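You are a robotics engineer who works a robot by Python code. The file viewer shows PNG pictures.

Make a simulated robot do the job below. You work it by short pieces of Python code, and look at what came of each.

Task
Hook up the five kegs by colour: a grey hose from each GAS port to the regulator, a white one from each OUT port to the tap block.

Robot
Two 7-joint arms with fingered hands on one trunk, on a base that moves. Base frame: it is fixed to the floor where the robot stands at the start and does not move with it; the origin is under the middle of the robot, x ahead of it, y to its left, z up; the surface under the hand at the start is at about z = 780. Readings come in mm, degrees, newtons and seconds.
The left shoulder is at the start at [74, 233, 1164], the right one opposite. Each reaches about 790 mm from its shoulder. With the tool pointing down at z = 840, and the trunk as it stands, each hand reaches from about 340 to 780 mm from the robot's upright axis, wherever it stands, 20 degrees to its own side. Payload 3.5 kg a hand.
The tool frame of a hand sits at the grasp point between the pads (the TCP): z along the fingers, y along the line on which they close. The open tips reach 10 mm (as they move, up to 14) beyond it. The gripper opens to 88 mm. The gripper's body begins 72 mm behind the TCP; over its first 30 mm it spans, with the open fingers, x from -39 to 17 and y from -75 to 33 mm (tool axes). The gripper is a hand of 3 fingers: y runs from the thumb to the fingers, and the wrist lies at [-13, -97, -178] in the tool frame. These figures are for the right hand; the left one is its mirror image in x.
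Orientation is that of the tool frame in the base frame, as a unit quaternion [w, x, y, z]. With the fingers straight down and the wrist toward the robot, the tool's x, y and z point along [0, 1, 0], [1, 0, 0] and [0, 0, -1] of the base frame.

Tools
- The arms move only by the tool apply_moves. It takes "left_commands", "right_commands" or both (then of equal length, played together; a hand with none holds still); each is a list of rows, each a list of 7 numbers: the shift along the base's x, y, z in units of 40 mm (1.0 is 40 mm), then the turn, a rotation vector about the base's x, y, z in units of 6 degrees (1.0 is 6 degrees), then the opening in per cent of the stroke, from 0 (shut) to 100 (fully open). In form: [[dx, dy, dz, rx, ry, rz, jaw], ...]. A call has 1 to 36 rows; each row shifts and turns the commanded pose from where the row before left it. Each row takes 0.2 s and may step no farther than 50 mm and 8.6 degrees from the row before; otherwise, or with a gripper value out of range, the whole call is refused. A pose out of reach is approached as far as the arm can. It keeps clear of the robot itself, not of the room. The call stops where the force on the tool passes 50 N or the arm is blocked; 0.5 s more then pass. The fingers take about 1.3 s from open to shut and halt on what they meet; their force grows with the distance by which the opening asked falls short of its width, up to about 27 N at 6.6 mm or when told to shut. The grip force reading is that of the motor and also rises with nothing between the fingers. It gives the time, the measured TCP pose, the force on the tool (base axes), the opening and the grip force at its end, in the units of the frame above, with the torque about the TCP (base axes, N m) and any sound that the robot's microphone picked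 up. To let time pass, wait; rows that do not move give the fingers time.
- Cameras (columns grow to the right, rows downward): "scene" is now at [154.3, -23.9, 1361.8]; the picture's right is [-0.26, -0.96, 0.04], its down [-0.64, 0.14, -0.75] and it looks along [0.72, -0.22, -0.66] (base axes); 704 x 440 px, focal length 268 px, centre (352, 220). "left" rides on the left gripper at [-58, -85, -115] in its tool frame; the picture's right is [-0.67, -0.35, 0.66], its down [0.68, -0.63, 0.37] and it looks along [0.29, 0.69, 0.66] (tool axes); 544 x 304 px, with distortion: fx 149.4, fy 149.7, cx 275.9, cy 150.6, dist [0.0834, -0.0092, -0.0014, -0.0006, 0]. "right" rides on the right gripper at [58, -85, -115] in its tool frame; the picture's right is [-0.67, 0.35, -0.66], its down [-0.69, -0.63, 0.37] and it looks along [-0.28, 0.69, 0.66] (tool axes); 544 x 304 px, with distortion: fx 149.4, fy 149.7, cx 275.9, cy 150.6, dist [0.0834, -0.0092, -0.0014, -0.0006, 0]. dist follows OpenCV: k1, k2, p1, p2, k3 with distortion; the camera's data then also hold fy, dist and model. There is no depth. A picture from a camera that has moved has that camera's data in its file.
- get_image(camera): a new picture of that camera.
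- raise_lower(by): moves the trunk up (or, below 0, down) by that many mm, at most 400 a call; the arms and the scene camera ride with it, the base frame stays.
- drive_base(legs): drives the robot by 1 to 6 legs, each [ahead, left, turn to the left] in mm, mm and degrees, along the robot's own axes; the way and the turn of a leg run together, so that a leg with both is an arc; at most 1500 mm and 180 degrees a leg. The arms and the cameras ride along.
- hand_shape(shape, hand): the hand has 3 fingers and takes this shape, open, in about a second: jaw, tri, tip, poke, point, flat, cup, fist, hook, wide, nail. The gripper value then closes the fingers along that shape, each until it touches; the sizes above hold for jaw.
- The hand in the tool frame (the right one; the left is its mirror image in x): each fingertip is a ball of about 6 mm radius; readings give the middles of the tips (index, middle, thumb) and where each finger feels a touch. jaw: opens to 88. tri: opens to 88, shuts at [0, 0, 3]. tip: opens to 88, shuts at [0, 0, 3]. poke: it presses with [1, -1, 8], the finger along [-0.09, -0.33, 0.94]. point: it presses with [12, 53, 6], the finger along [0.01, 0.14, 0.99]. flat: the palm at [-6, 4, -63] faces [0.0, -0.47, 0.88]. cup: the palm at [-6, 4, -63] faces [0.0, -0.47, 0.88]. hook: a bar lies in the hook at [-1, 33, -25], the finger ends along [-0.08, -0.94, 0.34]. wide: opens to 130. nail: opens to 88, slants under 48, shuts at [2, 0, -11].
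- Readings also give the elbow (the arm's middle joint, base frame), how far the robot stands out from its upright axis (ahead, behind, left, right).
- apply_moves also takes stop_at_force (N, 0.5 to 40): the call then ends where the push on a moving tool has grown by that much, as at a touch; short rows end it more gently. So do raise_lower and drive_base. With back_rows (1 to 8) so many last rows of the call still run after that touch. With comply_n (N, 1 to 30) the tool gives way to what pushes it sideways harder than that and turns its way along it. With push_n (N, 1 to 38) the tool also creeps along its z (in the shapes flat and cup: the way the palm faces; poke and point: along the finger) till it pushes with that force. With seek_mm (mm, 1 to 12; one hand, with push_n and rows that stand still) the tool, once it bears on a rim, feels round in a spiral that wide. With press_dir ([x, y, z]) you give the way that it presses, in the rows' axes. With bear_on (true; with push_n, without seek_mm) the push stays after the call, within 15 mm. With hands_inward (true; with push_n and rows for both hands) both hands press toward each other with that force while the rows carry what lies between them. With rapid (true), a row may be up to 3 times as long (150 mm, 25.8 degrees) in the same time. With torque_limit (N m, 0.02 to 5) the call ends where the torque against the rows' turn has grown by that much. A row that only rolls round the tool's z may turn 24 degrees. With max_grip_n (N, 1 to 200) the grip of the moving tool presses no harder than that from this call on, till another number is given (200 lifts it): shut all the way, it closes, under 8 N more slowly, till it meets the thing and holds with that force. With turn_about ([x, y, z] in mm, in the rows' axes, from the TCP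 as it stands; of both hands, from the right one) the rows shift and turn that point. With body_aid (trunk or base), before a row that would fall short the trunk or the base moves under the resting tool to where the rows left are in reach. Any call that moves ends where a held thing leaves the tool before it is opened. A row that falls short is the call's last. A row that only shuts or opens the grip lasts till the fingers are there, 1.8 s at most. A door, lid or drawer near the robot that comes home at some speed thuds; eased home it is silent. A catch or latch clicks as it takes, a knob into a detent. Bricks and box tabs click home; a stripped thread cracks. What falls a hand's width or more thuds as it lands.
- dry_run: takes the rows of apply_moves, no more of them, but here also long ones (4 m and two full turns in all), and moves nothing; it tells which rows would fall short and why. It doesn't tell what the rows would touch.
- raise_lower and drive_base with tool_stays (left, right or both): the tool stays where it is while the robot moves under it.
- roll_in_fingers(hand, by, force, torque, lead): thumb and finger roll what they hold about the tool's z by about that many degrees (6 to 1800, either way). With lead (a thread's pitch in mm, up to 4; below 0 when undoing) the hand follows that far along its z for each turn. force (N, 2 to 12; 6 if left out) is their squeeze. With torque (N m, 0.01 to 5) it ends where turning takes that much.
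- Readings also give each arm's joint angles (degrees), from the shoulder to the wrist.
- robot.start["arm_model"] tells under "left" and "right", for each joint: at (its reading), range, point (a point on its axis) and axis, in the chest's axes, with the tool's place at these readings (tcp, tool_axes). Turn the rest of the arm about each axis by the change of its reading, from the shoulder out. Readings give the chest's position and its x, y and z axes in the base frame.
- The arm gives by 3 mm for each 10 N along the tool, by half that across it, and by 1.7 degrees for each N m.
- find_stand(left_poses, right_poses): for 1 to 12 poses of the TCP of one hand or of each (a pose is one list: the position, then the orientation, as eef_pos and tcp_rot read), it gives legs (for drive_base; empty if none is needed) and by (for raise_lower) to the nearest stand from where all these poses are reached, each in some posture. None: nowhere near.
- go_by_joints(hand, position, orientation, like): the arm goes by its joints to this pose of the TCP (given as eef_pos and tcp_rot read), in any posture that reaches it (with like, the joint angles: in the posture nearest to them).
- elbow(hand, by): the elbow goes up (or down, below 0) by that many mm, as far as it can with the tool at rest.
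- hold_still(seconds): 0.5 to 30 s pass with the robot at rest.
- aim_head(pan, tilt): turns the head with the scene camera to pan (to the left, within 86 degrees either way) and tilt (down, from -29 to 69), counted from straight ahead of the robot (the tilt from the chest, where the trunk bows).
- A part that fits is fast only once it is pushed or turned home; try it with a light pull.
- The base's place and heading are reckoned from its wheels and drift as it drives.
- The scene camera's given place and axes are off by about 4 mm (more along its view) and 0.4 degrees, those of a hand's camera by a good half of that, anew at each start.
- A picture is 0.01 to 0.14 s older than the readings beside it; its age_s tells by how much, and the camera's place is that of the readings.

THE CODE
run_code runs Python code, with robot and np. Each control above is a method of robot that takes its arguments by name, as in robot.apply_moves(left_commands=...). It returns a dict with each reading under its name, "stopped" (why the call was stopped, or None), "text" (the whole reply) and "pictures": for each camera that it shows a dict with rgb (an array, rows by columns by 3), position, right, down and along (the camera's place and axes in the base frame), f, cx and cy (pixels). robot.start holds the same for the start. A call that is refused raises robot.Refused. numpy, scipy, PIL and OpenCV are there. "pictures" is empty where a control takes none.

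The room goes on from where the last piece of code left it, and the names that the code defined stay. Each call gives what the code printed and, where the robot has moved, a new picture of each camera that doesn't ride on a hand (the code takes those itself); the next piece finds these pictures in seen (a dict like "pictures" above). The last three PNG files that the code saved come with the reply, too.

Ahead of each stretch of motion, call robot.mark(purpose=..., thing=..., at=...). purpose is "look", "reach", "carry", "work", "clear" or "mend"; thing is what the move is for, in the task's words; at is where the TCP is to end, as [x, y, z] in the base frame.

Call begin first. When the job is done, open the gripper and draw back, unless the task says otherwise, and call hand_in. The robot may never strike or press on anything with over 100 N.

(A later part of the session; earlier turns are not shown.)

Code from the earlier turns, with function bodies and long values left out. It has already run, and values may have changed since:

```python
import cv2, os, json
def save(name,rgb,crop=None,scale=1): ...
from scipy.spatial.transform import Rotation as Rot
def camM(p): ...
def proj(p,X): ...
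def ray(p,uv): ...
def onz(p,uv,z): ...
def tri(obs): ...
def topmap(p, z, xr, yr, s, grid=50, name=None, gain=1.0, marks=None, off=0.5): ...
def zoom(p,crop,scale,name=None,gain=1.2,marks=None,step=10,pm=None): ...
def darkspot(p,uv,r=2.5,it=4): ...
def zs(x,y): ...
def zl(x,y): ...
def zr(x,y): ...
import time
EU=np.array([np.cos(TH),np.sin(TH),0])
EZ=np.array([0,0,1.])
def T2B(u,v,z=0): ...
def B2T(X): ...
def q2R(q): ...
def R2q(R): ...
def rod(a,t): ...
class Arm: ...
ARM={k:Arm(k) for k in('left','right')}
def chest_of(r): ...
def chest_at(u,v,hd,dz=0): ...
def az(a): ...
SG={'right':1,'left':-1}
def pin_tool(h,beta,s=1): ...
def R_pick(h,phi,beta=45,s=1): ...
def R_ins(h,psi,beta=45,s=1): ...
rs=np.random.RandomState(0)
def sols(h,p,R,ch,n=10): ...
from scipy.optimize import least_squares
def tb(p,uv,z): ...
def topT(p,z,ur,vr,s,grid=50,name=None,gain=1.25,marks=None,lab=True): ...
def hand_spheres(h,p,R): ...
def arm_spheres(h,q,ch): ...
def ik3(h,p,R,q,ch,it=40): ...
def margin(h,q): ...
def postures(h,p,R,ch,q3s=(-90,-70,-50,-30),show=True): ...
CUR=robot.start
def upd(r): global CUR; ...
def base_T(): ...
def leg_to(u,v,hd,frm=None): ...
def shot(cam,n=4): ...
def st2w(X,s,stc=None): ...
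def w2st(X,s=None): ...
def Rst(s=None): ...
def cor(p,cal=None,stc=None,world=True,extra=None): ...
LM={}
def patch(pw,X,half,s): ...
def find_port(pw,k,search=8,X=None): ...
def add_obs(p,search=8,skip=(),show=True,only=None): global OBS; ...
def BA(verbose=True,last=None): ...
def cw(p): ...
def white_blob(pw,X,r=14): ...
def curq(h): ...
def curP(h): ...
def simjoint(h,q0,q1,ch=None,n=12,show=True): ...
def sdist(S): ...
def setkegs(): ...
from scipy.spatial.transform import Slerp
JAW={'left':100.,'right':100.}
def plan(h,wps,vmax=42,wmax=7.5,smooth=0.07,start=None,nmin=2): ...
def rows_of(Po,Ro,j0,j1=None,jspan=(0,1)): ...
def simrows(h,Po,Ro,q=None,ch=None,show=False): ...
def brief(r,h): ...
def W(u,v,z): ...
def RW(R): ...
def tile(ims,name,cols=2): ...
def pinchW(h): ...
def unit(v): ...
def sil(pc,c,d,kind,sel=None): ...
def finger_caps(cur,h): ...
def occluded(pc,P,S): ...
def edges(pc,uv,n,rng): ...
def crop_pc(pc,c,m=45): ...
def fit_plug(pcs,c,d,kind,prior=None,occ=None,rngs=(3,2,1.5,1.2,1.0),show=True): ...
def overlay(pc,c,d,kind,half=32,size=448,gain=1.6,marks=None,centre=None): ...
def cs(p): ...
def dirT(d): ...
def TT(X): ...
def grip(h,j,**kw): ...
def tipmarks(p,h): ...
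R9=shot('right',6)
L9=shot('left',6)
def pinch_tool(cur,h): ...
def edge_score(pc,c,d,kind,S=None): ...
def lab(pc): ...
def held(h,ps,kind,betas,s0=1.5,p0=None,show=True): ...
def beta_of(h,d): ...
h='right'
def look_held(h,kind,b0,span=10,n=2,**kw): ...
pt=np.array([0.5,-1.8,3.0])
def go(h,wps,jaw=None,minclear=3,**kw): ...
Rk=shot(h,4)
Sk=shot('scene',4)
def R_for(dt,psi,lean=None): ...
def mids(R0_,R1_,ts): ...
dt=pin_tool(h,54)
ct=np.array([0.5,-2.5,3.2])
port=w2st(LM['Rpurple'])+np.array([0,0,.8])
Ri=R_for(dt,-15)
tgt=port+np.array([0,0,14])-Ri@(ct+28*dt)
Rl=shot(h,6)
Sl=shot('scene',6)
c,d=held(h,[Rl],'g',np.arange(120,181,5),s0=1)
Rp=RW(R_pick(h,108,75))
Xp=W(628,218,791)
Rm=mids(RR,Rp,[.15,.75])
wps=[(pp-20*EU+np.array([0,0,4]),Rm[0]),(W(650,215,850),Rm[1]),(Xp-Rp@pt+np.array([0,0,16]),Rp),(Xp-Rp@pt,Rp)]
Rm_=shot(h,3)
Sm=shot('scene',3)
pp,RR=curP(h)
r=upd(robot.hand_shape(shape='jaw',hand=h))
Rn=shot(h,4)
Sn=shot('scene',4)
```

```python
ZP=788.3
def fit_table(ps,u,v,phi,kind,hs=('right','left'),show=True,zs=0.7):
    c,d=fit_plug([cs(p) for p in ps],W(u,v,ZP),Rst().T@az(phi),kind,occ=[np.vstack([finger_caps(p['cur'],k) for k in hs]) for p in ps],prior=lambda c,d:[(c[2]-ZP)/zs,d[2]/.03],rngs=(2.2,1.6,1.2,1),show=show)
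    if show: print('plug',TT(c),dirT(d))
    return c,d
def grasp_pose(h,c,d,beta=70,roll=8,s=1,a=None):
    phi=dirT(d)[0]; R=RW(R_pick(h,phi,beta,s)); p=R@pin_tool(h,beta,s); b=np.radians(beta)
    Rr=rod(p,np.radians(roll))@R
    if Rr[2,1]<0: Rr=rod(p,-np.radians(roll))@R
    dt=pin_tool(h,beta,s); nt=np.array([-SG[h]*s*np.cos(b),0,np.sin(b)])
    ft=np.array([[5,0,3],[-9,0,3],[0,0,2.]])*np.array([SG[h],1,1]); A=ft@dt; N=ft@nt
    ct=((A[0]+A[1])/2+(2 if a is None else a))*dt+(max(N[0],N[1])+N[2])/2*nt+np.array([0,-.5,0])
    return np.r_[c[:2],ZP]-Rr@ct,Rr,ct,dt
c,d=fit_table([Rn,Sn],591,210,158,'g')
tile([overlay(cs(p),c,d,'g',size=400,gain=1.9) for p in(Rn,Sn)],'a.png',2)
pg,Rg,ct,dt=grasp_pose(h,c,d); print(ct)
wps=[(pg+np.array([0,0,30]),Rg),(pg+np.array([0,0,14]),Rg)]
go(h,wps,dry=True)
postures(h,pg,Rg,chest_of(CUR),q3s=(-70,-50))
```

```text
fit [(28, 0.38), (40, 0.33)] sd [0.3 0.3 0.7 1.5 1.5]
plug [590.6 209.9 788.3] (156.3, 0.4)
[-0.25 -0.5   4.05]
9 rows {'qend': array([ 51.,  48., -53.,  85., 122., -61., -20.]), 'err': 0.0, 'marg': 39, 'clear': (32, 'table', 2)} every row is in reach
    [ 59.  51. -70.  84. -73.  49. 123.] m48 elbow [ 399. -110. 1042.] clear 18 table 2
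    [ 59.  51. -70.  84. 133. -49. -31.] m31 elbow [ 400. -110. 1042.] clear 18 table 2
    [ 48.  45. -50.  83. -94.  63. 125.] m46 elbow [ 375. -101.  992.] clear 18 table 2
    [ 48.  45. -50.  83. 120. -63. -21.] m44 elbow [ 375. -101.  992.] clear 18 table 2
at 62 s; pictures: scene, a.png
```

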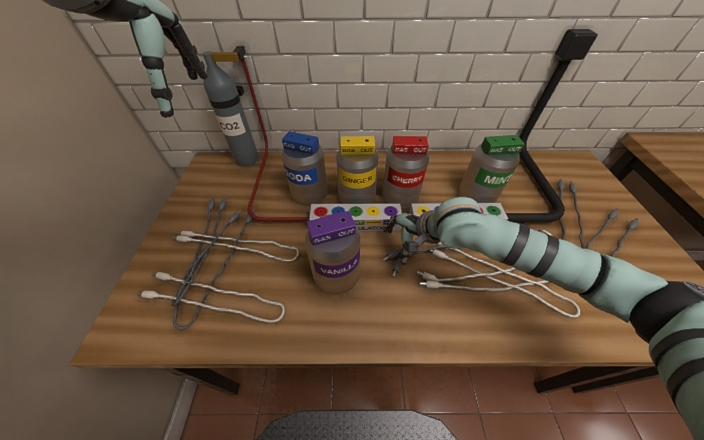

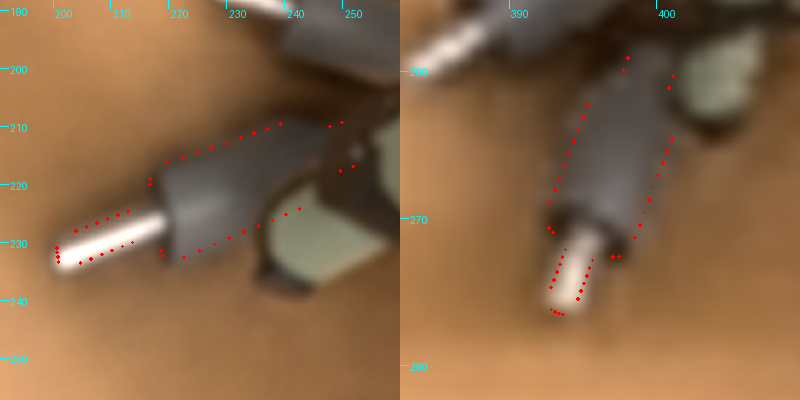

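```python
robot.mark(purpose='reach',thing='grey hose plug',at=pg.tolist())
go(h,[(pg+np.array([0,0,30]),Rg),(pg+np.array([0,0,12]),Rg)],jaw=29,jspan=(0,.7))
r=go(h,[(pg+np.array([0,0,6]),Rg),(pg+np.array([0,0,-4]),Rg)],vmax=2.2,stop_at_force=2.5,smooth=0)
print('off',B2T(curP(h)[0]-pg),CUR['right_fingertips'])
Ro=shot(h,3)
r=grip(h,0,push_n=3,press_dir=[0,0,-1],max_grip_n=12); print('off',B2T(curP(h)[0]-pg),CUR['right_fingertips'])
Rp_=shot(h,4); Sp=shot('scene',4)
c,d=fit_table([Rp_,Sp],*TT(c)[:2],dirT(d)[0],'g',zs=1.5); pp,RR=curP(h); print('in tool',RR.T@(c-pp),RR.T@d,beta_of(h,d))
tile([overlay(cs(p),c,d,'g',size=460,gain=1.9,marks=tipmarks(p,h)) for p in(Ro,Rp_,Sp)],'a.png',3)
```

```text
t 64.2 stop=None | T [593.2 211.5 805.5] F [ 0.3 -1.   0.1] w 25.0 gf 0.1 q [ 50  47 -51  85 121 -62 -19] || right joints allow a turn about the tool's z of: [170.0, -100.0]
t 66.4 stop=stopped in row 9 (right hand): the force on the tool changed by as much as was asked; the commanded pose now lies on the row's line, as far along as the tool got | T [592.3 208.1 792.8] F [-0.1  0.9  1.4] w 24.0 gf 0.1 q [ 49  46 -51  85 120 -62 -20] || right_touch: [-, -, [-4.5, -19.8, 10.2]] ; right joints allow a turn about the tool's z of: [130.0, -90.0] ; stopped in row 9 (right hand): the force on the tool changed by as much as was asked; the commanded pose now lies on the row's line, as far along as the tool got
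off [ 0.62 -1.26  0.58] [[4.9, 19.2, 3.4], [-9.2, 18.7, 2.8], [0.9, -18.7, 3.0]]
t 67.8 stop=None | T [592.1 208.1 792.3] F [-1.5  0.2  3.3] w 8.8 gf 12.2 q [ 49  46 -51  84 120 -62 -21] || right_touch: [[4.4, 7.8, 5.0], [-10.9, 7.2, 2.2], [-0.4, -7.3, 4.0]] ; right joints allow a turn about the tool's z of: [130.0, -90.0]
off [ 0.49 -1.2   0.08] [[4.6, 10.7, 3.6], [-10.0, 10.3, 2.3], [0.2, -12.1, 3.0]]
fit [(30, 0.51), (28, 0.38)] sd [0.6 0.5 0.7 2.3 1.1]
plug [589.5 208.8 788.8] (158.8, 0.1)
in tool [ 1.4  -0.97  4.09] [ 0.94 -0.04  0.33] 70.68098759909005
at 68 s; pictures: scene, a.png
```

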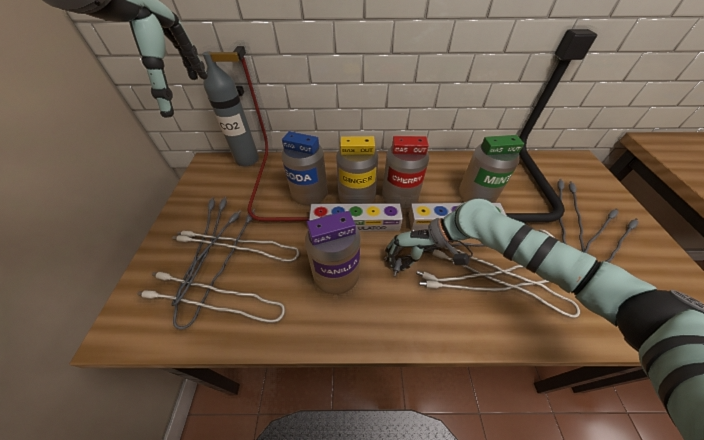

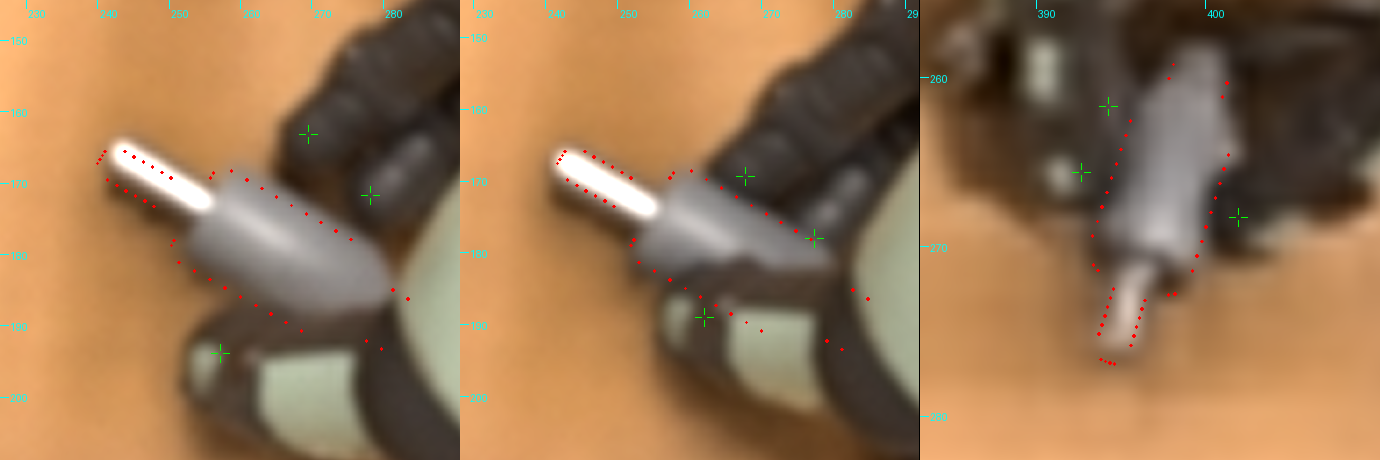

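```python
ct=RR.T@(c-pp); dt=RR.T@d
Ri=R_for(dt,-15); tgt=port+np.array([0,0,22])-Ri@(ct+27.5*dt); Rm=mids(RR,Ri,[.05,.6])
wps=[(pp+np.array([0,0,25]),Rm[0]),(W(655,212,875),Rm[1]),(tgt,Ri)]
robot.mark(purpose='carry',thing='grey hose plug to the regulator purple port',at=(tgt-np.array([0,0,37])).tolist())
go(h,wps,dry=True)
r=go(h,wps,vmax=30,wmax=6.5); print(CUR['right_fingertips'])
Rq=shot(h,6); Sq=shot('scene',4)
c,d=held(h,[Rq],'g',np.arange(50,131,5),s0=1.5,p0=np.array([0,-.8,3.6]))
tile([overlay(cs(Rq),c,d,'g',size=640,marks=tipmarks(Rq,h)+[port],centre=c+22*d,gain=1.9,half=38),zoom(Sq,(340,160,480,300),4.57,gain=1.5)],'a.png',2)
```

```text
14 rows {'qend': array([ 43.,  36., -49.,  98.,  -1., -43.,  -0.]), 'err': 0.0, 'marg': 34, 'clear': (18, 'table', 2)} every row is in reach
t 71.2 stop=None | T [729.  218.5 881.4] F [ 0.2  0.2 -0.8] w 7.9 gf 11.3 q [ 42  36 -48 100   0 -43  -1] || right_touch: [[4.2, 5.0, 4.9], [-9.2, 8.3, 2.8], [0.6, -6.3, 2.6]] ; right joints allow a turn about the tool's z of: [40.0, -290.0]
[[4.5, 8.4, 4.1], [-10.0, 10.3, 2.3], [0.3, -10.3, 1.9]]
fit [(12, 0.63)] sd [1.5 0.8 0.9 4.  2.8]
held: start 125 0.0 c [ 1.53 -1.17  3.18] beta 128 ytilt -1 tip [709.3 223.1 864.2] dir [-0.81  0.23 -0.54]
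at 71 s; pictures: scene, a.png
```

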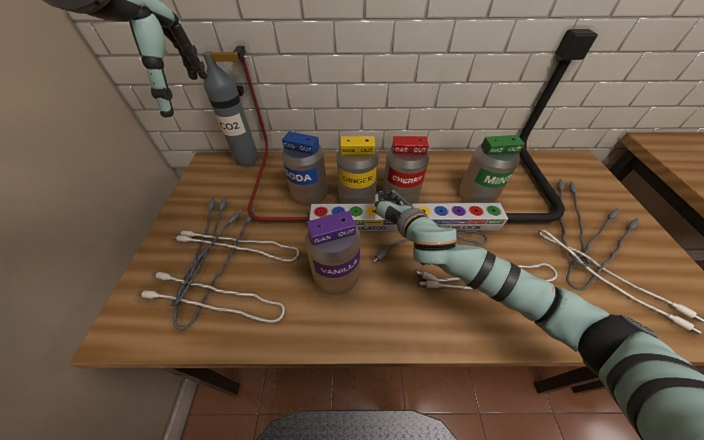

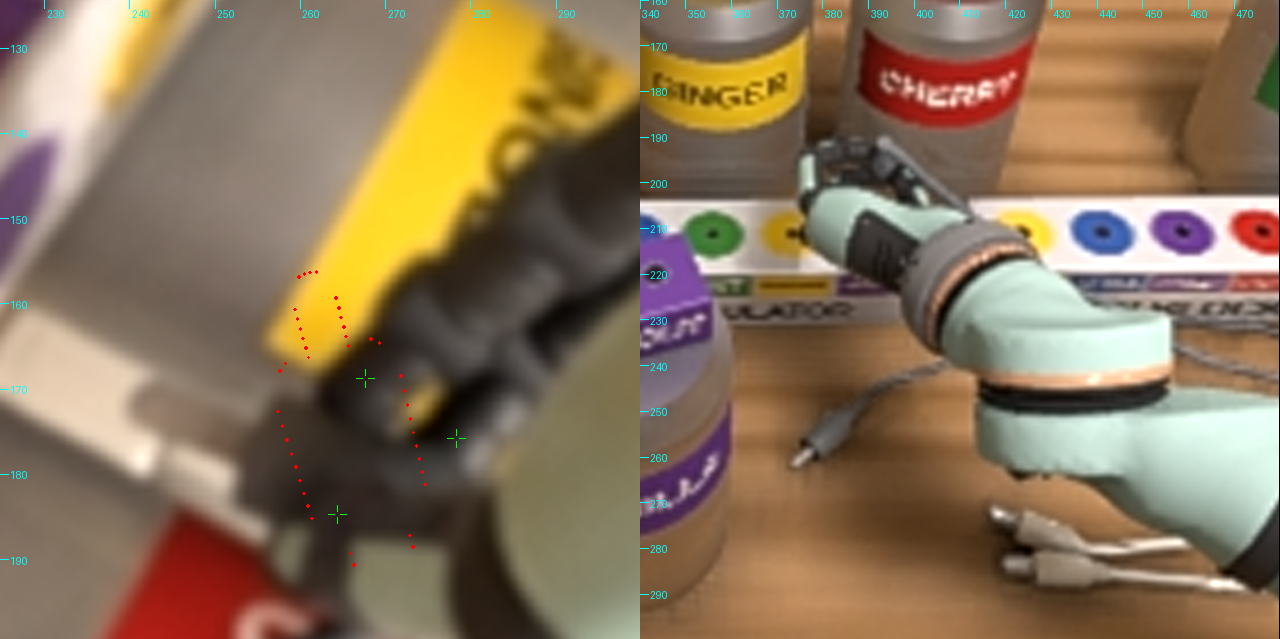

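```python
def gam(p,g=0.6):
    q=dict(p); q['rgb']=255*(np.clip(p['rgb'],0,255)/255)**g; return q
Rq=shot(h,12); Lq=shot('left',8); Sq=shot('scene',6)
c,d=held(h,[gam(Rq)],'g',np.arange(35,76,5),s0=1.5,p0=np.array([0,-.8,4.5]))
tile([overlay(cs(gam(Rq)),c,d,'g',size=640,marks=tipmarks(Rq,h)+[port],centre=c+10*d,gain=1.5,half=32),zoom(gam(Rq),(225,145,290,210),9.85,gain=1.6),overlay(cs(gam(Lq)),c,d,'g',size=640,gain=1.2,half=45),overlay(cs(gam(Sq)),c,d,'g',size=640,gain=1.2,half=45)],'a.png',2)
```

```text
fit [(18, 0.52)] sd [1.5 0.6 0.8 3.1 5.2]
held: start 35 0.0 c [-0.29 -1.51  5.83] beta 35 ytilt 2 tip [749.8 213.5 857.9] dir [ 0.59 -0.08 -0.81]
at 71 s; pictures: a.png
```

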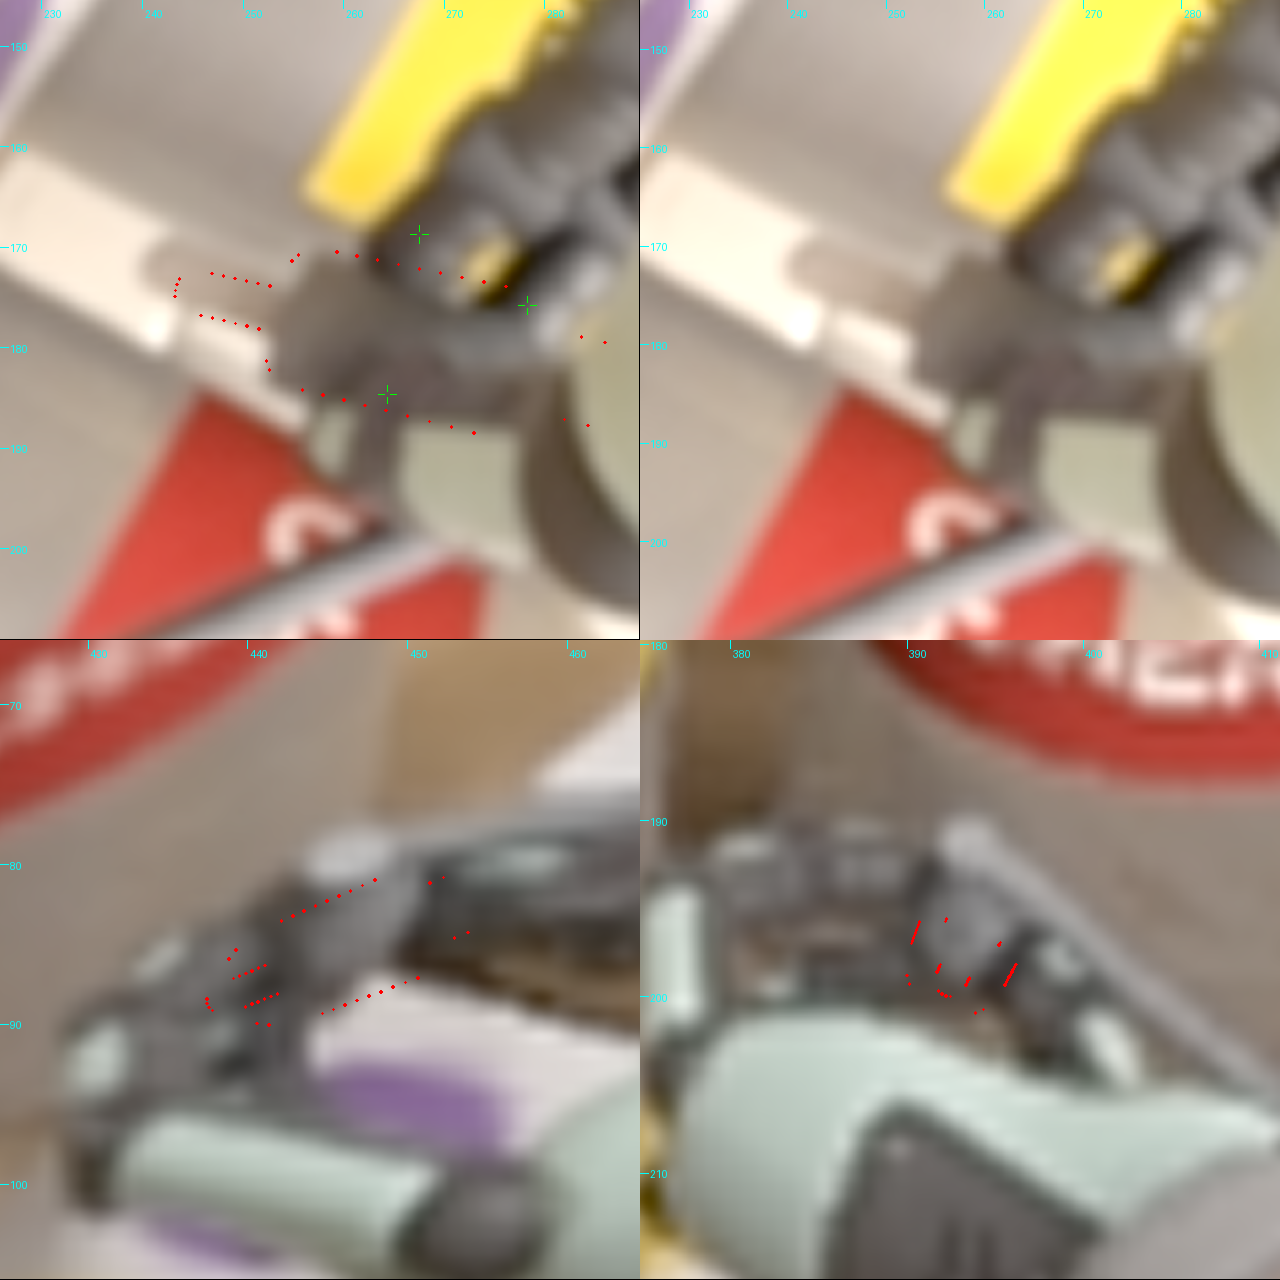

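```python
def fit_pts(obs,c,d,prior=None):
    # obs: (camera, s along the axis, uv, sigma px)
    a=unit(np.cross(d,[.3,.5,.8])); b=np.cross(d,a)
    def par(x): return c+x[:3],unit(d+x[3]*a+x[4]*b)
    def res(x):
        cc,dd=par(x); r=[(proj(pc,cc+s*dd)[0]-np.array(uv))/sg for pc,s,uv,sg in obs]
        return np.r_[np.concatenate(r),x[:3]/20,x[3:]/1,prior(cc,dd) if prior else []]
    so=least_squares(res,np.zeros(5)); print('res',so.fun[:2*len(obs)].round(1)); return par(so.x)
def report(h,c,d):
    pp,RR=curP(h); dt=RR.T@d; print('c tool',RR.T@(c-pp),'beta %.0f ytilt %.0f'%(beta_of(h,d),np.degrees(np.arcsin(dt[1]))),'tip',TT(c+27*d),'dir',B2T(d))
pp,RR=curP(h)
c,d=fit_pts([(cs(Rq),27,(239.8,171.2),.5),(cs(Rq),12,(254.5,177.3),.7),(cs(Sq),-24,(393.4,191.3),.5),(cs(Lq),-24,(446,79.8),.7)],pp+RR@ct,RR@dt)
report(h,c,d); print(TT(port))
tile([overlay(cs(gam(Rq)),c,d,'g',size=460,marks=tipmarks(Rq,h)+[port],centre=c+10*d,gain=1.5,half=32),overlay(cs(gam(Lq)),c,d,'g',size=460,gain=1.2,half=45,marks=tipmarks(Rq,h)),overlay(cs(gam(Sq)),c,d,'g',size=460,gain=1.2,half=45,marks=tipmarks(Rq,h))],'a.png',3)
```

```text
res [ 0.1  0.4 -0.2 -0.8  0.1  0.  -0.  -0.4]
c tool [ 2.24 -7.1   0.76] beta 84 ytilt -20 tip [719.  205.7 853.7] dir [-0.3  -0.23 -0.93]
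[733.8 216.3 829.7]
at 71 s; pictures: a.png
```

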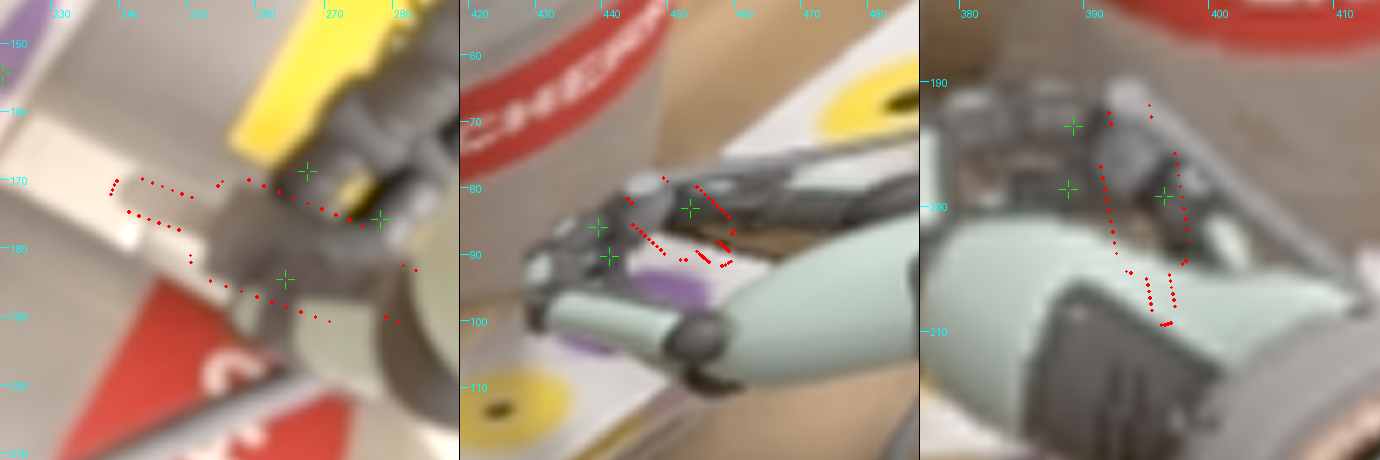

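```python
X,e=tri([(cs(Sq),(393.4,191.3)),(cs(Lq),(446,79.8))]); print('rear in tool',RR.T@(X-pp),e)
c,d=fit_pts([(cs(Rq),27,(239.8,171.2),.5),(cs(Rq),12,(254.5,177.3),.7),(cs(Sq),-26,(393.4,191.3),.5),(cs(Lq),-26,(446,79.8),.7)],pp+RR@ct,RR@dt,prior=lambda c,d:[((RR.T@(c-pp))[1]+0.5)/.7,((RR.T@d)[1]+.05)/.06])
report(h,c,d)
ims=[overlay(cs(gam(Rq)),c,d,'g',size=460,marks=tipmarks(Rq,h)+[port],centre=c+10*d,gain=1.5,half=32),overlay(cs(gam(Lq)),c,d,'g',size=460,gain=1.2,half=35,marks=tipmarks(Rq,h),centre=c),overlay(cs(gam(Sq)),c,d,'g',size=460,gain=1.2,half=35,marks=tipmarks(Rq,h),centre=c)]
for A_,B_ in((Rk,Sk),(Rm_,Sm)):
    p_=np.array(A_['cur']['right_eef_pos']); R_=q2R(A_['cur']['right_tcp_rot']); b=55 if A_ is Rk else 70
    for off in(-4,0,5):
        c_,d_=fit_plug([cs(A_),cs(B_)],p_+R_@np.array([0,-2.5,3])-off*EZ,R_@pin_tool(h,b),'g',occ=[finger_caps(A_['cur'],h)]*2,rngs=(1.6,1.2,1,1)); print(off,R_.T@(c_-p_),R_.T@d_,TT(c_))
    ims.append(overlay(cs(gam(B_)),c_,d_,'g',size=460,gain=1.2,half=35,marks=tipmarks(A_,h),centre=c_))
ims.append(overlay(cs(gam(Rm_)),c_,d_,'g',size=460,gain=1.2,half=35,marks=tipmarks(Rm_,h),centre=c_))
tile(ims,'a.png',3)
```

```text
rear in tool [-20.2    1.43  -1.93] [array([-0.1,  0.1]), array([ 0. , -0.1])]
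res [ 0.8  0.8 -1.4 -1.8 -0.5 -0.7  0.7 -0.6]
c tool [-0.77 -0.62  9.88] beta 56 ytilt -6 tip [744.  212.3 852.7] dir [ 0.22 -0.12 -0.97]
fit [(18, 0.25), (30, 0.28)] sd [0.9 0.9 1.3 4.4 2.4]
-4 [ 0.43 -2.43  2.7 ] [ 0.88 -0.03  0.48] [642.5 213.1 815.5]
fit [(25, 0.55), (30, 0.32)] sd [0.9 0.9 1.4 4.4 2.4]
0 [ 0.6  -2.77  2.13] [ 0.86 -0.05  0.51] [642.4 212.6 816. ]
fit [(14, 0.45), (24, 0.59)] sd [ 1.3  0.9  1.7 14.4  9.3]
5 [ 0.02 -3.01  2.88] [0.49 0.11 0.86] [642.1 212.6 815.1]
fit [(3, 0.61), (19, 0.6)] sd [ 5.9  3.9 10.3 15.9 15.2]
-4 [ 3.23 -3.59  0.35] [0.92 0.05 0.39] [624.6 219.6 795.3]
fit [(10, 0.45), (21, 0.51)] sd [ 3.8  1.7  6.6 12.4  9.7]
0 [-0.59 -3.23  3.91] [ 0.98 -0.06  0.16] [625.8 217.  790.9]
fit [(10, 0.33), (25, 0.44)] sd [ 3.8  2.1  5.9 10.7  9.2]
5 [ 0.47 -3.01  6.31] [ 0.94 -0.09  0.32] [625.5 218.6 788.8]
at 71 s; pictures: a.png
```

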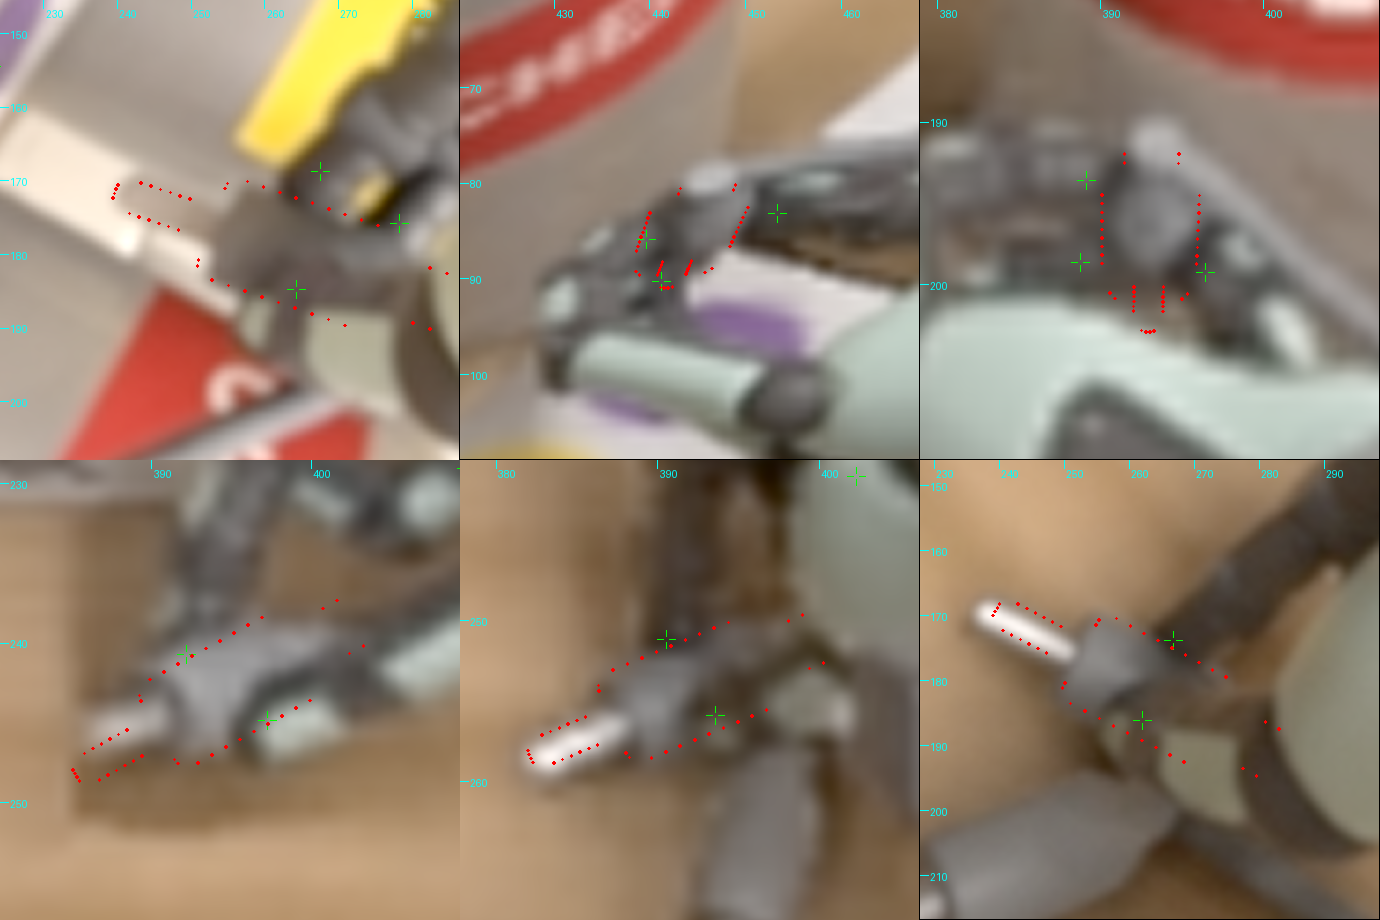

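```python
ct=np.array([-1.0,-0.8,8.8]); dt=unit(pin_tool(h,54)+np.array([0,-.08,0]))
Ri=R_for(dt,-15); tgt=port+np.array([0,0,7])-Ri@(ct+27*dt)
robot.mark(purpose='work',thing='grey hose plug into the regulator purple port',at=(tgt-np.array([0,0,22])).tolist())
r=go(h,[(tgt,Ri)],vmax=15,wmax=5); print(CUR['right_fingertips'])
Rr=shot(h,10); Sr=shot('scene',4); Lr=shot('left',6); pp,RR=curP(h); c=pp+RR@ct; d=RR@dt
tile([overlay(cs(gam(Rr)),c,d,'g',size=700,marks=[port],centre=c+20*d,gain=1.4,half=30),overlay(cs(gam(Lr)),c,d,'g',size=700,gain=1.2,half=40,marks=[port],centre=c)],'a.png',2)
```

```text
t 72.7 stop=None | T [727.6 219.4 867.3] F [ 0.4  0.1 -0.3] w 8.0 gf 12.2 q [ 48  38 -49  99  22 -49   0] || right_touch: [[4.9, 4.0, 5.1], [-10.0, 8.3, 2.1], [0.0, -6.9, 2.9]] ; right joints allow a turn about the tool's z of: [60.0, -280.0]
[[6.1, 6.8, 3.5], [-10.0, 10.3, 2.3], [0.3, -10.3, 1.9]]
at 73 s; pictures: scene, a.png
```

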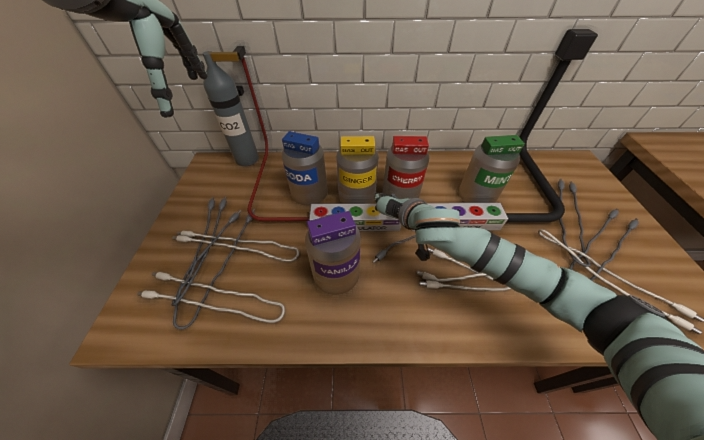

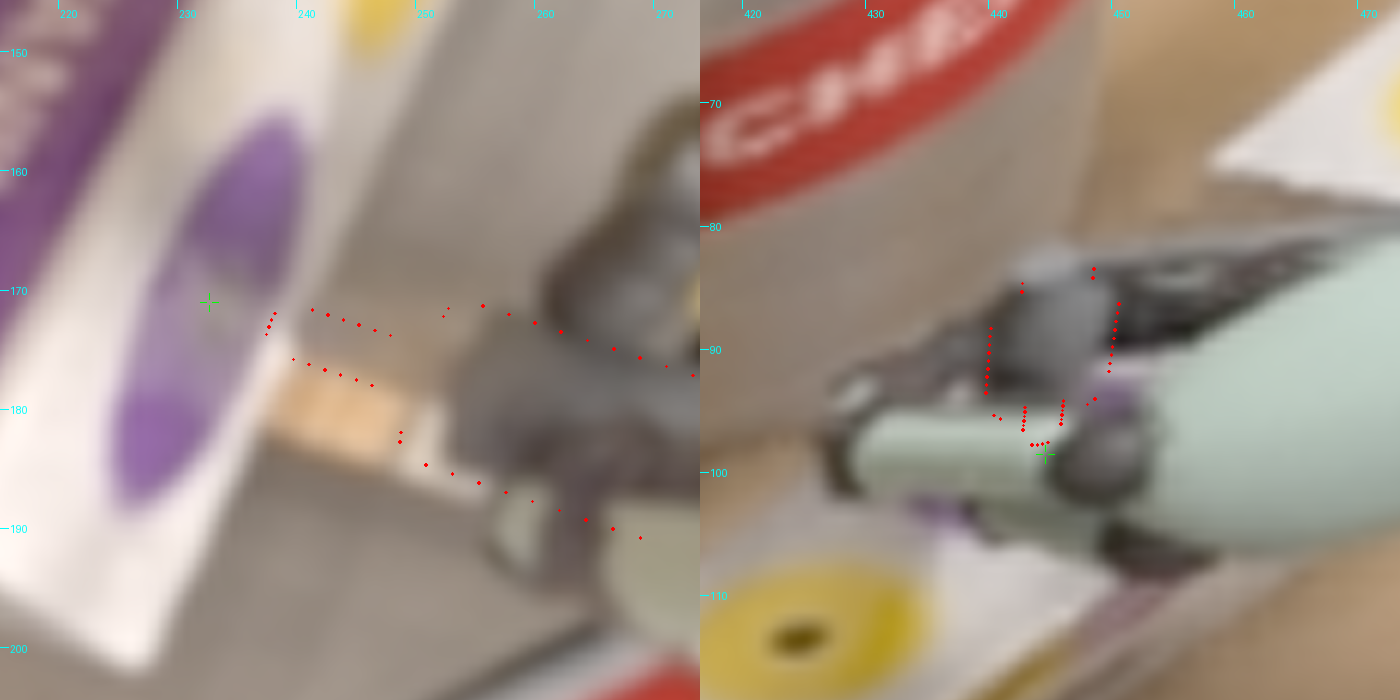

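```python
def stretch(p,crop):
    q=dict(p); x0,y0,x1,y1=[int(v) for v in crop]; a=np.asarray(p['rgb'],float); w=a[y0:y1,x0:x1].reshape(-1,3)
    lo=np.percentile(w,2,axis=0); hi=np.percentile(w,85,axis=0); q['rgb']=255*np.clip((a-lo)/(hi-lo),0,1.6)**0.8*0.8; return q
Rr=shot(h,20)
tile([zoom(stretch(Rr,(238,166,262,186)),(222,152,272,202),14,gain=1),zoom(stretch(Rq,(238,166,262,186)),(222,152,272,202),14,gain=1)],'a.png',2)
```

```text
at 73 s; pictures: a.png
```

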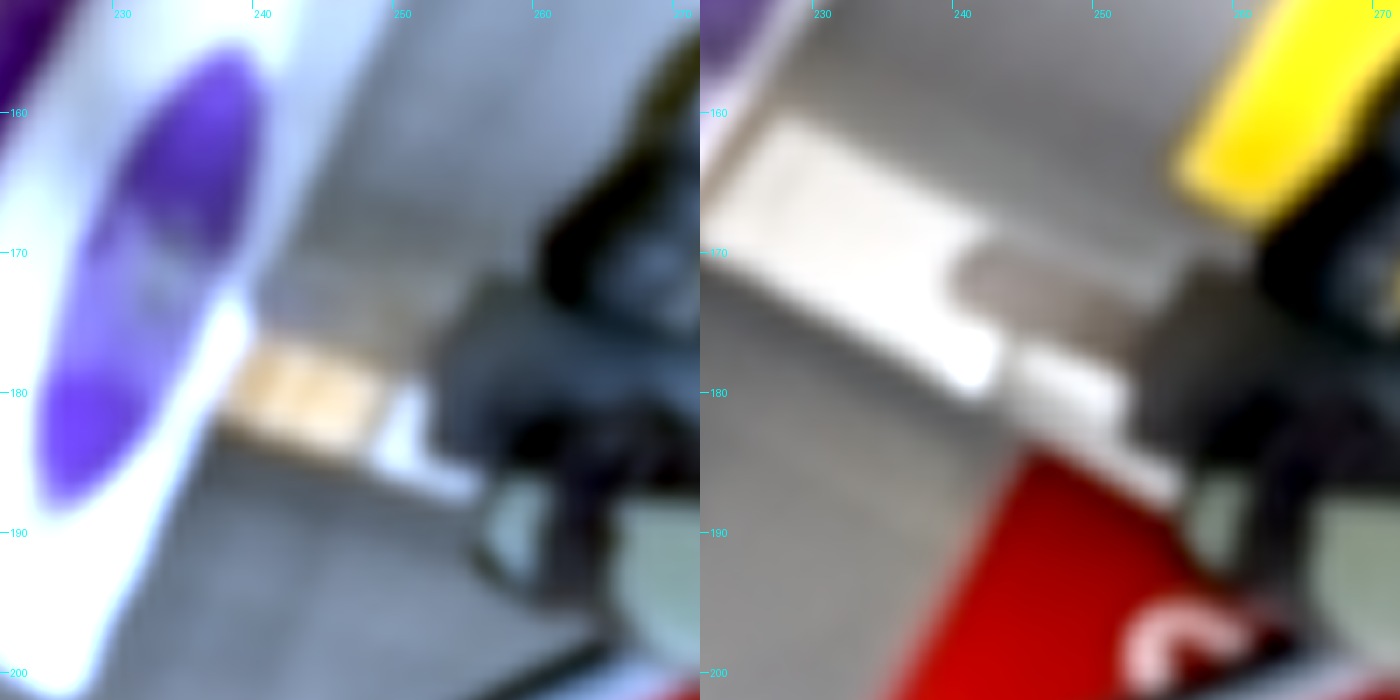

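```python
CAMT={}
for k,p in(('left',L9),('right',R9)):
    p_=np.array(p['cur'][k+'_eef_pos']); R_=q2R(p['cur'][k+'_tcp_rot']); CAMT[k]=(R_.T@(np.array(p['position'])-p_),camM(p)@R_,{x:p[x] for x in('f','fy','cx','cy','dist')})
OCC=np.array([(0,130),(75,138),(117,160),(215,113),(285,138),(272,165),(245,163),(280,190),(332,228),(326,256),(212,206),(156,278),(156,304),(0,304)],np.float32)
def cam_at(h,p,R):
    t,M,k=CAMT[h]; M=M@R.T; return dict(position=p+R@t,right=M[0],down=M[1],along=M[2],**k)
def open_spheres(h,p,R):
    S=np.array([[0,50,0,12],[0,-50,0,9],[0,48,-25,13],[0,-50,-25,10]],float); return np.c_[p+S[:,:3]@R.T,S[:,3]]
def ss_dist(A,B): return float((np.linalg.norm(A[:,None,:3]-B[None,:,:3],axis=2)-A[:,None,3]-B[None,:,3]).min())
def sees(h,p,R,X,other=None,m=14):
    pc=cam_at(h,p,R); u,v=proj(pc,X)[0]
    if not(m<u<544-m and m<v<304-m): return False
    if cv2.pointPolygonTest(OCC,(float(u if h=='left' else 548-u),float(v)),True)>-m: return False
    o=pc['position']; L=np.linalg.norm(o-X); ts=np.arange(14,L,10.); P=X+np.outer(ts/L,o-X); S=np.c_[P,np.full(len(P),2.)]
    if sdist(S)[0]<0: return False
    if other is not None and ss_dist(S,other)<0: return False
    return True
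def find_view(h,targets,azr,elr=(18,42),dr=(190,330),others=(),n=4000,ch=None,q0=None,top=4,clear=30,wq=0.35,wrot=0.5,aclear=40):
    ch=ch or chest_of(CUR); C,CR=ch; q0=curq(h) if q0 is None else q0; p0,R0_=ARM[h].fk(q0); p0=C+CR@p0; R0_=CR@R0_; X=np.mean(targets,0); out=[]; t,M,_=CAMT[h]
    for i in range(n):
        a=rs.uniform(*azr); e=np.radians(rs.uniform(*elr)); L=rs.uniform(*dr); w=Rst().T@az(a)*np.cos(e)+EZ*np.sin(e); o=X+L*w
        dirt=M.T@unit([rs.uniform(-1.5,1.5),rs.uniform(-.8,.8),1.]); v=R0_@dirt; ax=np.cross(v,-w)
        R=rod(-w,np.radians(rs.normal(0,35)))@rod(unit(ax),np.arccos(np.clip(-v@w,-1,1)))@R0_; p=o-R@t
        S=np.vstack([hand_spheres(h,p,R),open_spheres(h,p,R)])
        if sdist(S)[0]<clear or any(ss_dist(S,O)<aclear for O in others): continue
        if not all(sees(h,p,R,T_) for T_ in targets): continue
        q,err=ARM[h].ik(CR.T@(p-C),CR.T@R,q0,30,margin=8)
        if err>0: continue
        S,_=arm_spheres(h,q,ch)
        if sdist(S)[0]<clear or any(ss_dist(S,O)<aclear for O in others): continue
        rot=np.degrees(Rot.from_matrix(R@R0_.T).magnitude())
        out.append((L+wrot*rot+wq*np.abs(q-q0).max()+1.0*np.degrees(e),p,R,q,a,np.degrees(e),L,rot))
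    out.sort(key=lambda x:x[0])
    for o in out[:top]: print('tcp',TT(o[1]).round(0),'cam',TT(cam_at(h,o[1],o[2])['position']).round(0),'az %.0f el %.0f L %.0f rot %.0f'%o[4:],o[3].round(0),proj(cam_at(h,o[1],o[2]),X)[0].round(0))
    return out[:top]
t0=time.time()
SR,_=arm_spheres('right',curq('right'),chest_of(CUR))
vs=find_view('left',[port+np.array([0,0,6]),w2st(LM['Ryellow'])+np.array([0,0,6])],(80,115),others=[SR],n=6000); print(time.time()-t0)
for v in vs[:3]: go('left',[(v[1],v[2])],dry=True)
```

```text
tcp [718. 393. 896.] cam [ 642.  438. 1021.] az 115 el 40 L 287 rot 40 [ 58.  42. -45.  79.  94. -53.  42.] [351. 143.]
tcp [741. 336. 920.] cam [650. 460. 927.] az 111 el 21 L 253 rot 95 [ 57.  28. -33.  60. 137. -59. -81.] [351. 166.]
tcp [749. 334. 940.] cam [664. 462. 933.] az 107 el 23 L 253 rot 95 [ 60.  21. -22.  45. 147. -73. -77.] [378. 197.]
tcp [671. 495. 880.] cam [ 640.  477. 1029.] az 112 el 37 L 321 rot 28 [ 64.  54. -54.  87.  99. -80.  73.] [443.  29.]
3.8419737815856934
11 rows {'qend': array([ 58.,  41., -43.,  79.,  93., -55.,  42.]), 'err': 0.0, 'marg': 33, 'clear': (31, 'blue', 5)} every row is in reach
15 rows {'qend': array([ 56.,  25., -27.,  60., 132., -62., -78.]), 'err': 0.0, 'marg': 27, 'clear': (36, 'purple', 9)} every row is in reach
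15 rows {'qend': array([ 59.,  19., -18.,  45., 143., -75., -75.]), 'err': 0.0, 'marg': 21, 'clear': (34, 'blue', 6)} every row is in reach
at 73 s; pictures: scene
```

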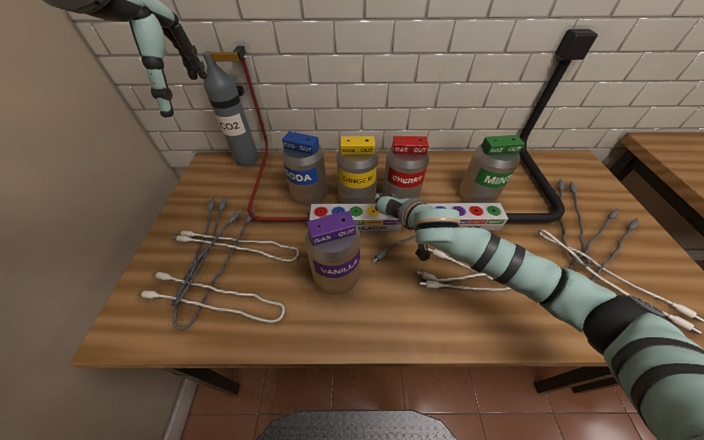

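```python
v=vs[1]; robot.mark(purpose='look',thing='regulator purple port',at=v[1].tolist())
go('left',[(v[1],v[2])],jaw=30,minclear=20)
La=shot('left',10); Rr=shot(h,10); pp,RR=curP(h)
add_obs(La,5)
c=pp+RR@ct; d=RR@dt
save('b.png',np.clip(La['rgb']*1.3,0,255),None,2)
tile([overlay(cs(gam(La)),c,d,'g',size=700,marks=[port],centre=c+12*d,gain=1.2,half=36),zoom(gam(La),tuple(proj(cs(La),c+12*d)[0][[0,1,0,1]]+np.array([-25,-25,25,25])),14,gain=1.2)],'a.png',2)
```

```text
t 76.7 stop=None | T [738.4 334.2 923.6] F [ 0.4 -0.1  0. ] w 24.9 gf 0.1 q [ 54  25 -26  63 130 -61 -76] || right_touch: [[5.2, 4.7, 5.2], [-9.4, 8.1, 2.6], [-0.5, -7.5, 3.2]] ; left joints allow a turn about the tool's z of: [180.0, -40.0]
left 1 {'Rgreen': (-1.2, 0.4, 18.1), 'Ryellow': (-0.7, 0.1, 17.7), 'Rpurple': (-0.9, -0.3, 17.8)}
at 77 s; pictures: scene, b.png, a.png
```

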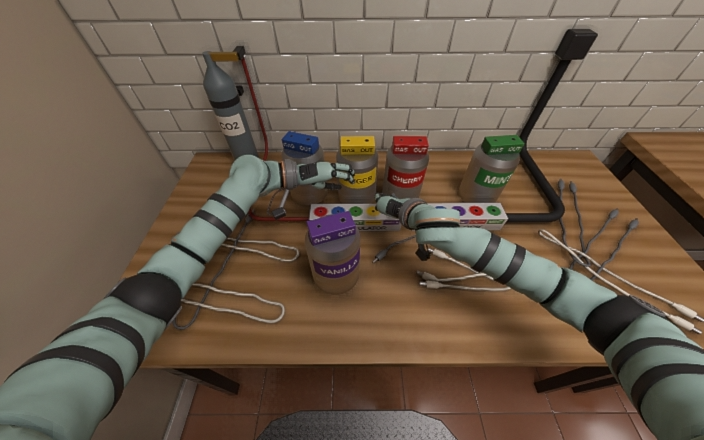

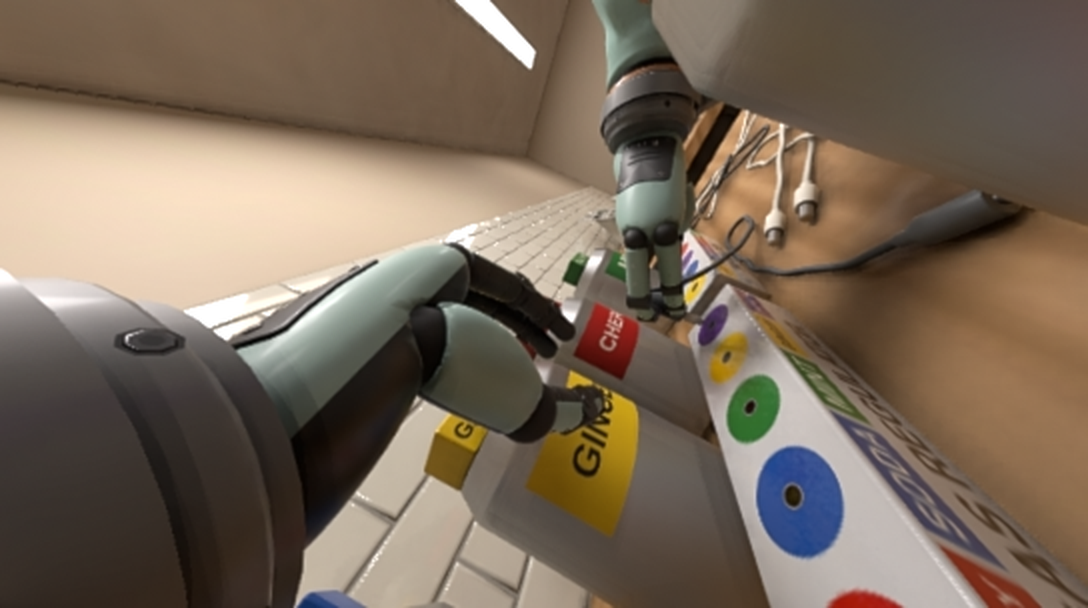

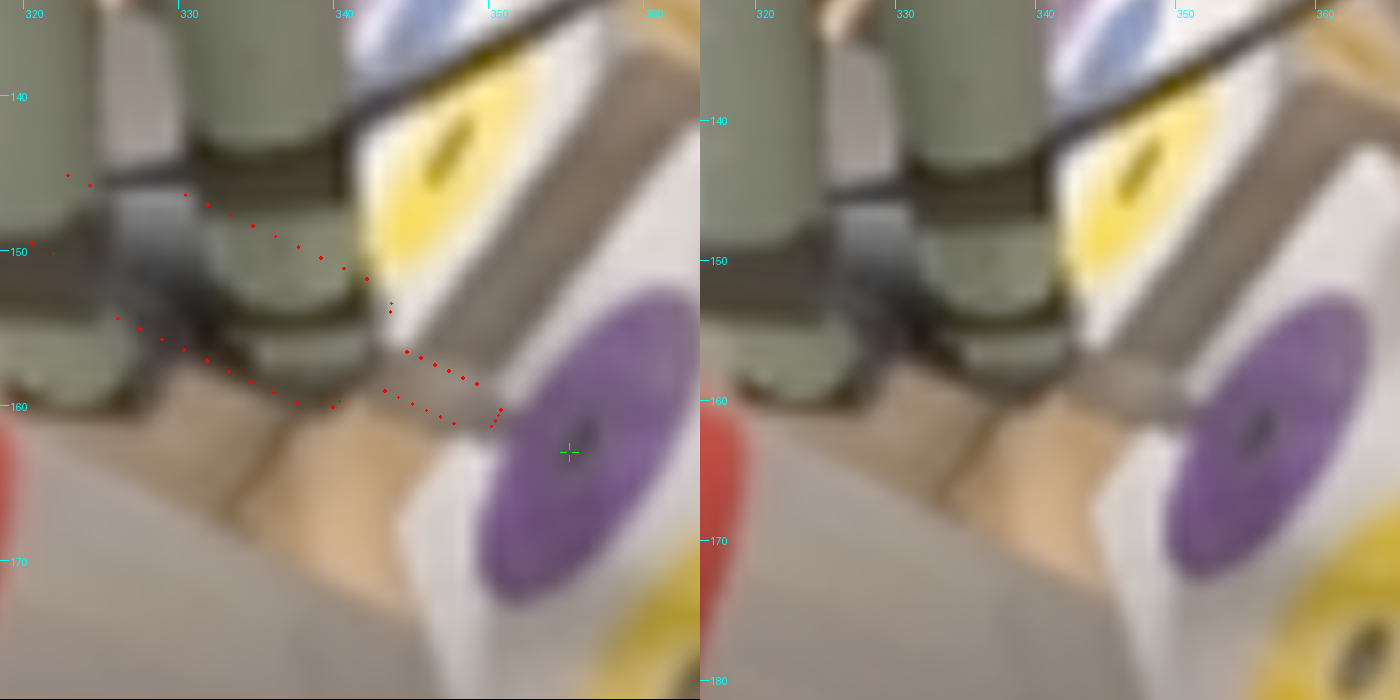

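```python
tipX,e1=tri([(cs(Rr),(240,173.3)),(cs(La),(351,160.7))]); holeX,e2=tri([(cs(Rr),(233.0,171.9)),(cs(La),(355.9,162.3))])
print(TT(tipX),e1,TT(holeX),e2,TT(port)); e=holeX-tipX; print(B2T(e))
robot.mark(purpose='work',thing='grey hose plug into the regulator purple port',at=(pp+e-np.array([0,0,15])).tolist())
r=go(h,[(pp+e+np.array([0,0,3]),RR),(pp+e-np.array([0,0,8]),RR)],vmax=1.5,stop_at_force=3,smooth=0,minclear=-5); print(CUR['right_fingertips'],'dz',(curP(h)[0]-pp-e))
Lb=shot('left',6); Rs=shot(h,8)
tile([zoom(gam(Lb),(320,135,370,185),14,gain=1.2),zoom(gam(Rs),(222,150,282,210),11.6,gain=1.4)],'a.png',2)
```

```text
[733.6 215.5 837. ] [array([-0.3, -0.2]), array([-0.3, -0.1])] [733.1 214.6 829.4] [array([-0.4, -0.3]), array([-0.4, -0.1])] [733.8 216.3 829.7]
[-0.58 -0.97 -7.57]
t 79.2 stop=stopped in row 10 (right hand): the force on the tool changed by as much as was asked; the commanded pose now lies on the row's line, as far along as the tool got | T [726.2 216.8 859. ] F [-0.7  0.5  0.3] w 8.0 gf 11.6 q [ 47  38 -49  98  21 -47   0] || right_touch: [[5.4, 3.9, 5.2], [-9.9, 7.7, 2.4], [-0.6, -6.5, 2.4]] ; right joints allow a turn about the tool's z of: [60.0, -280.0] ; stopped in row 10 (right hand): the force on the tool changed by as much as was asked; the commanded pose now lies on the row's line, as far along as the tool got
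[[6.1, 6.8, 3.5], [-9.6, 12.3, 2.9], [0.3, -10.3, 1.9]] dz [-0.22 -0.49 -2.63]
at 79 s; pictures: scene, a.png
```

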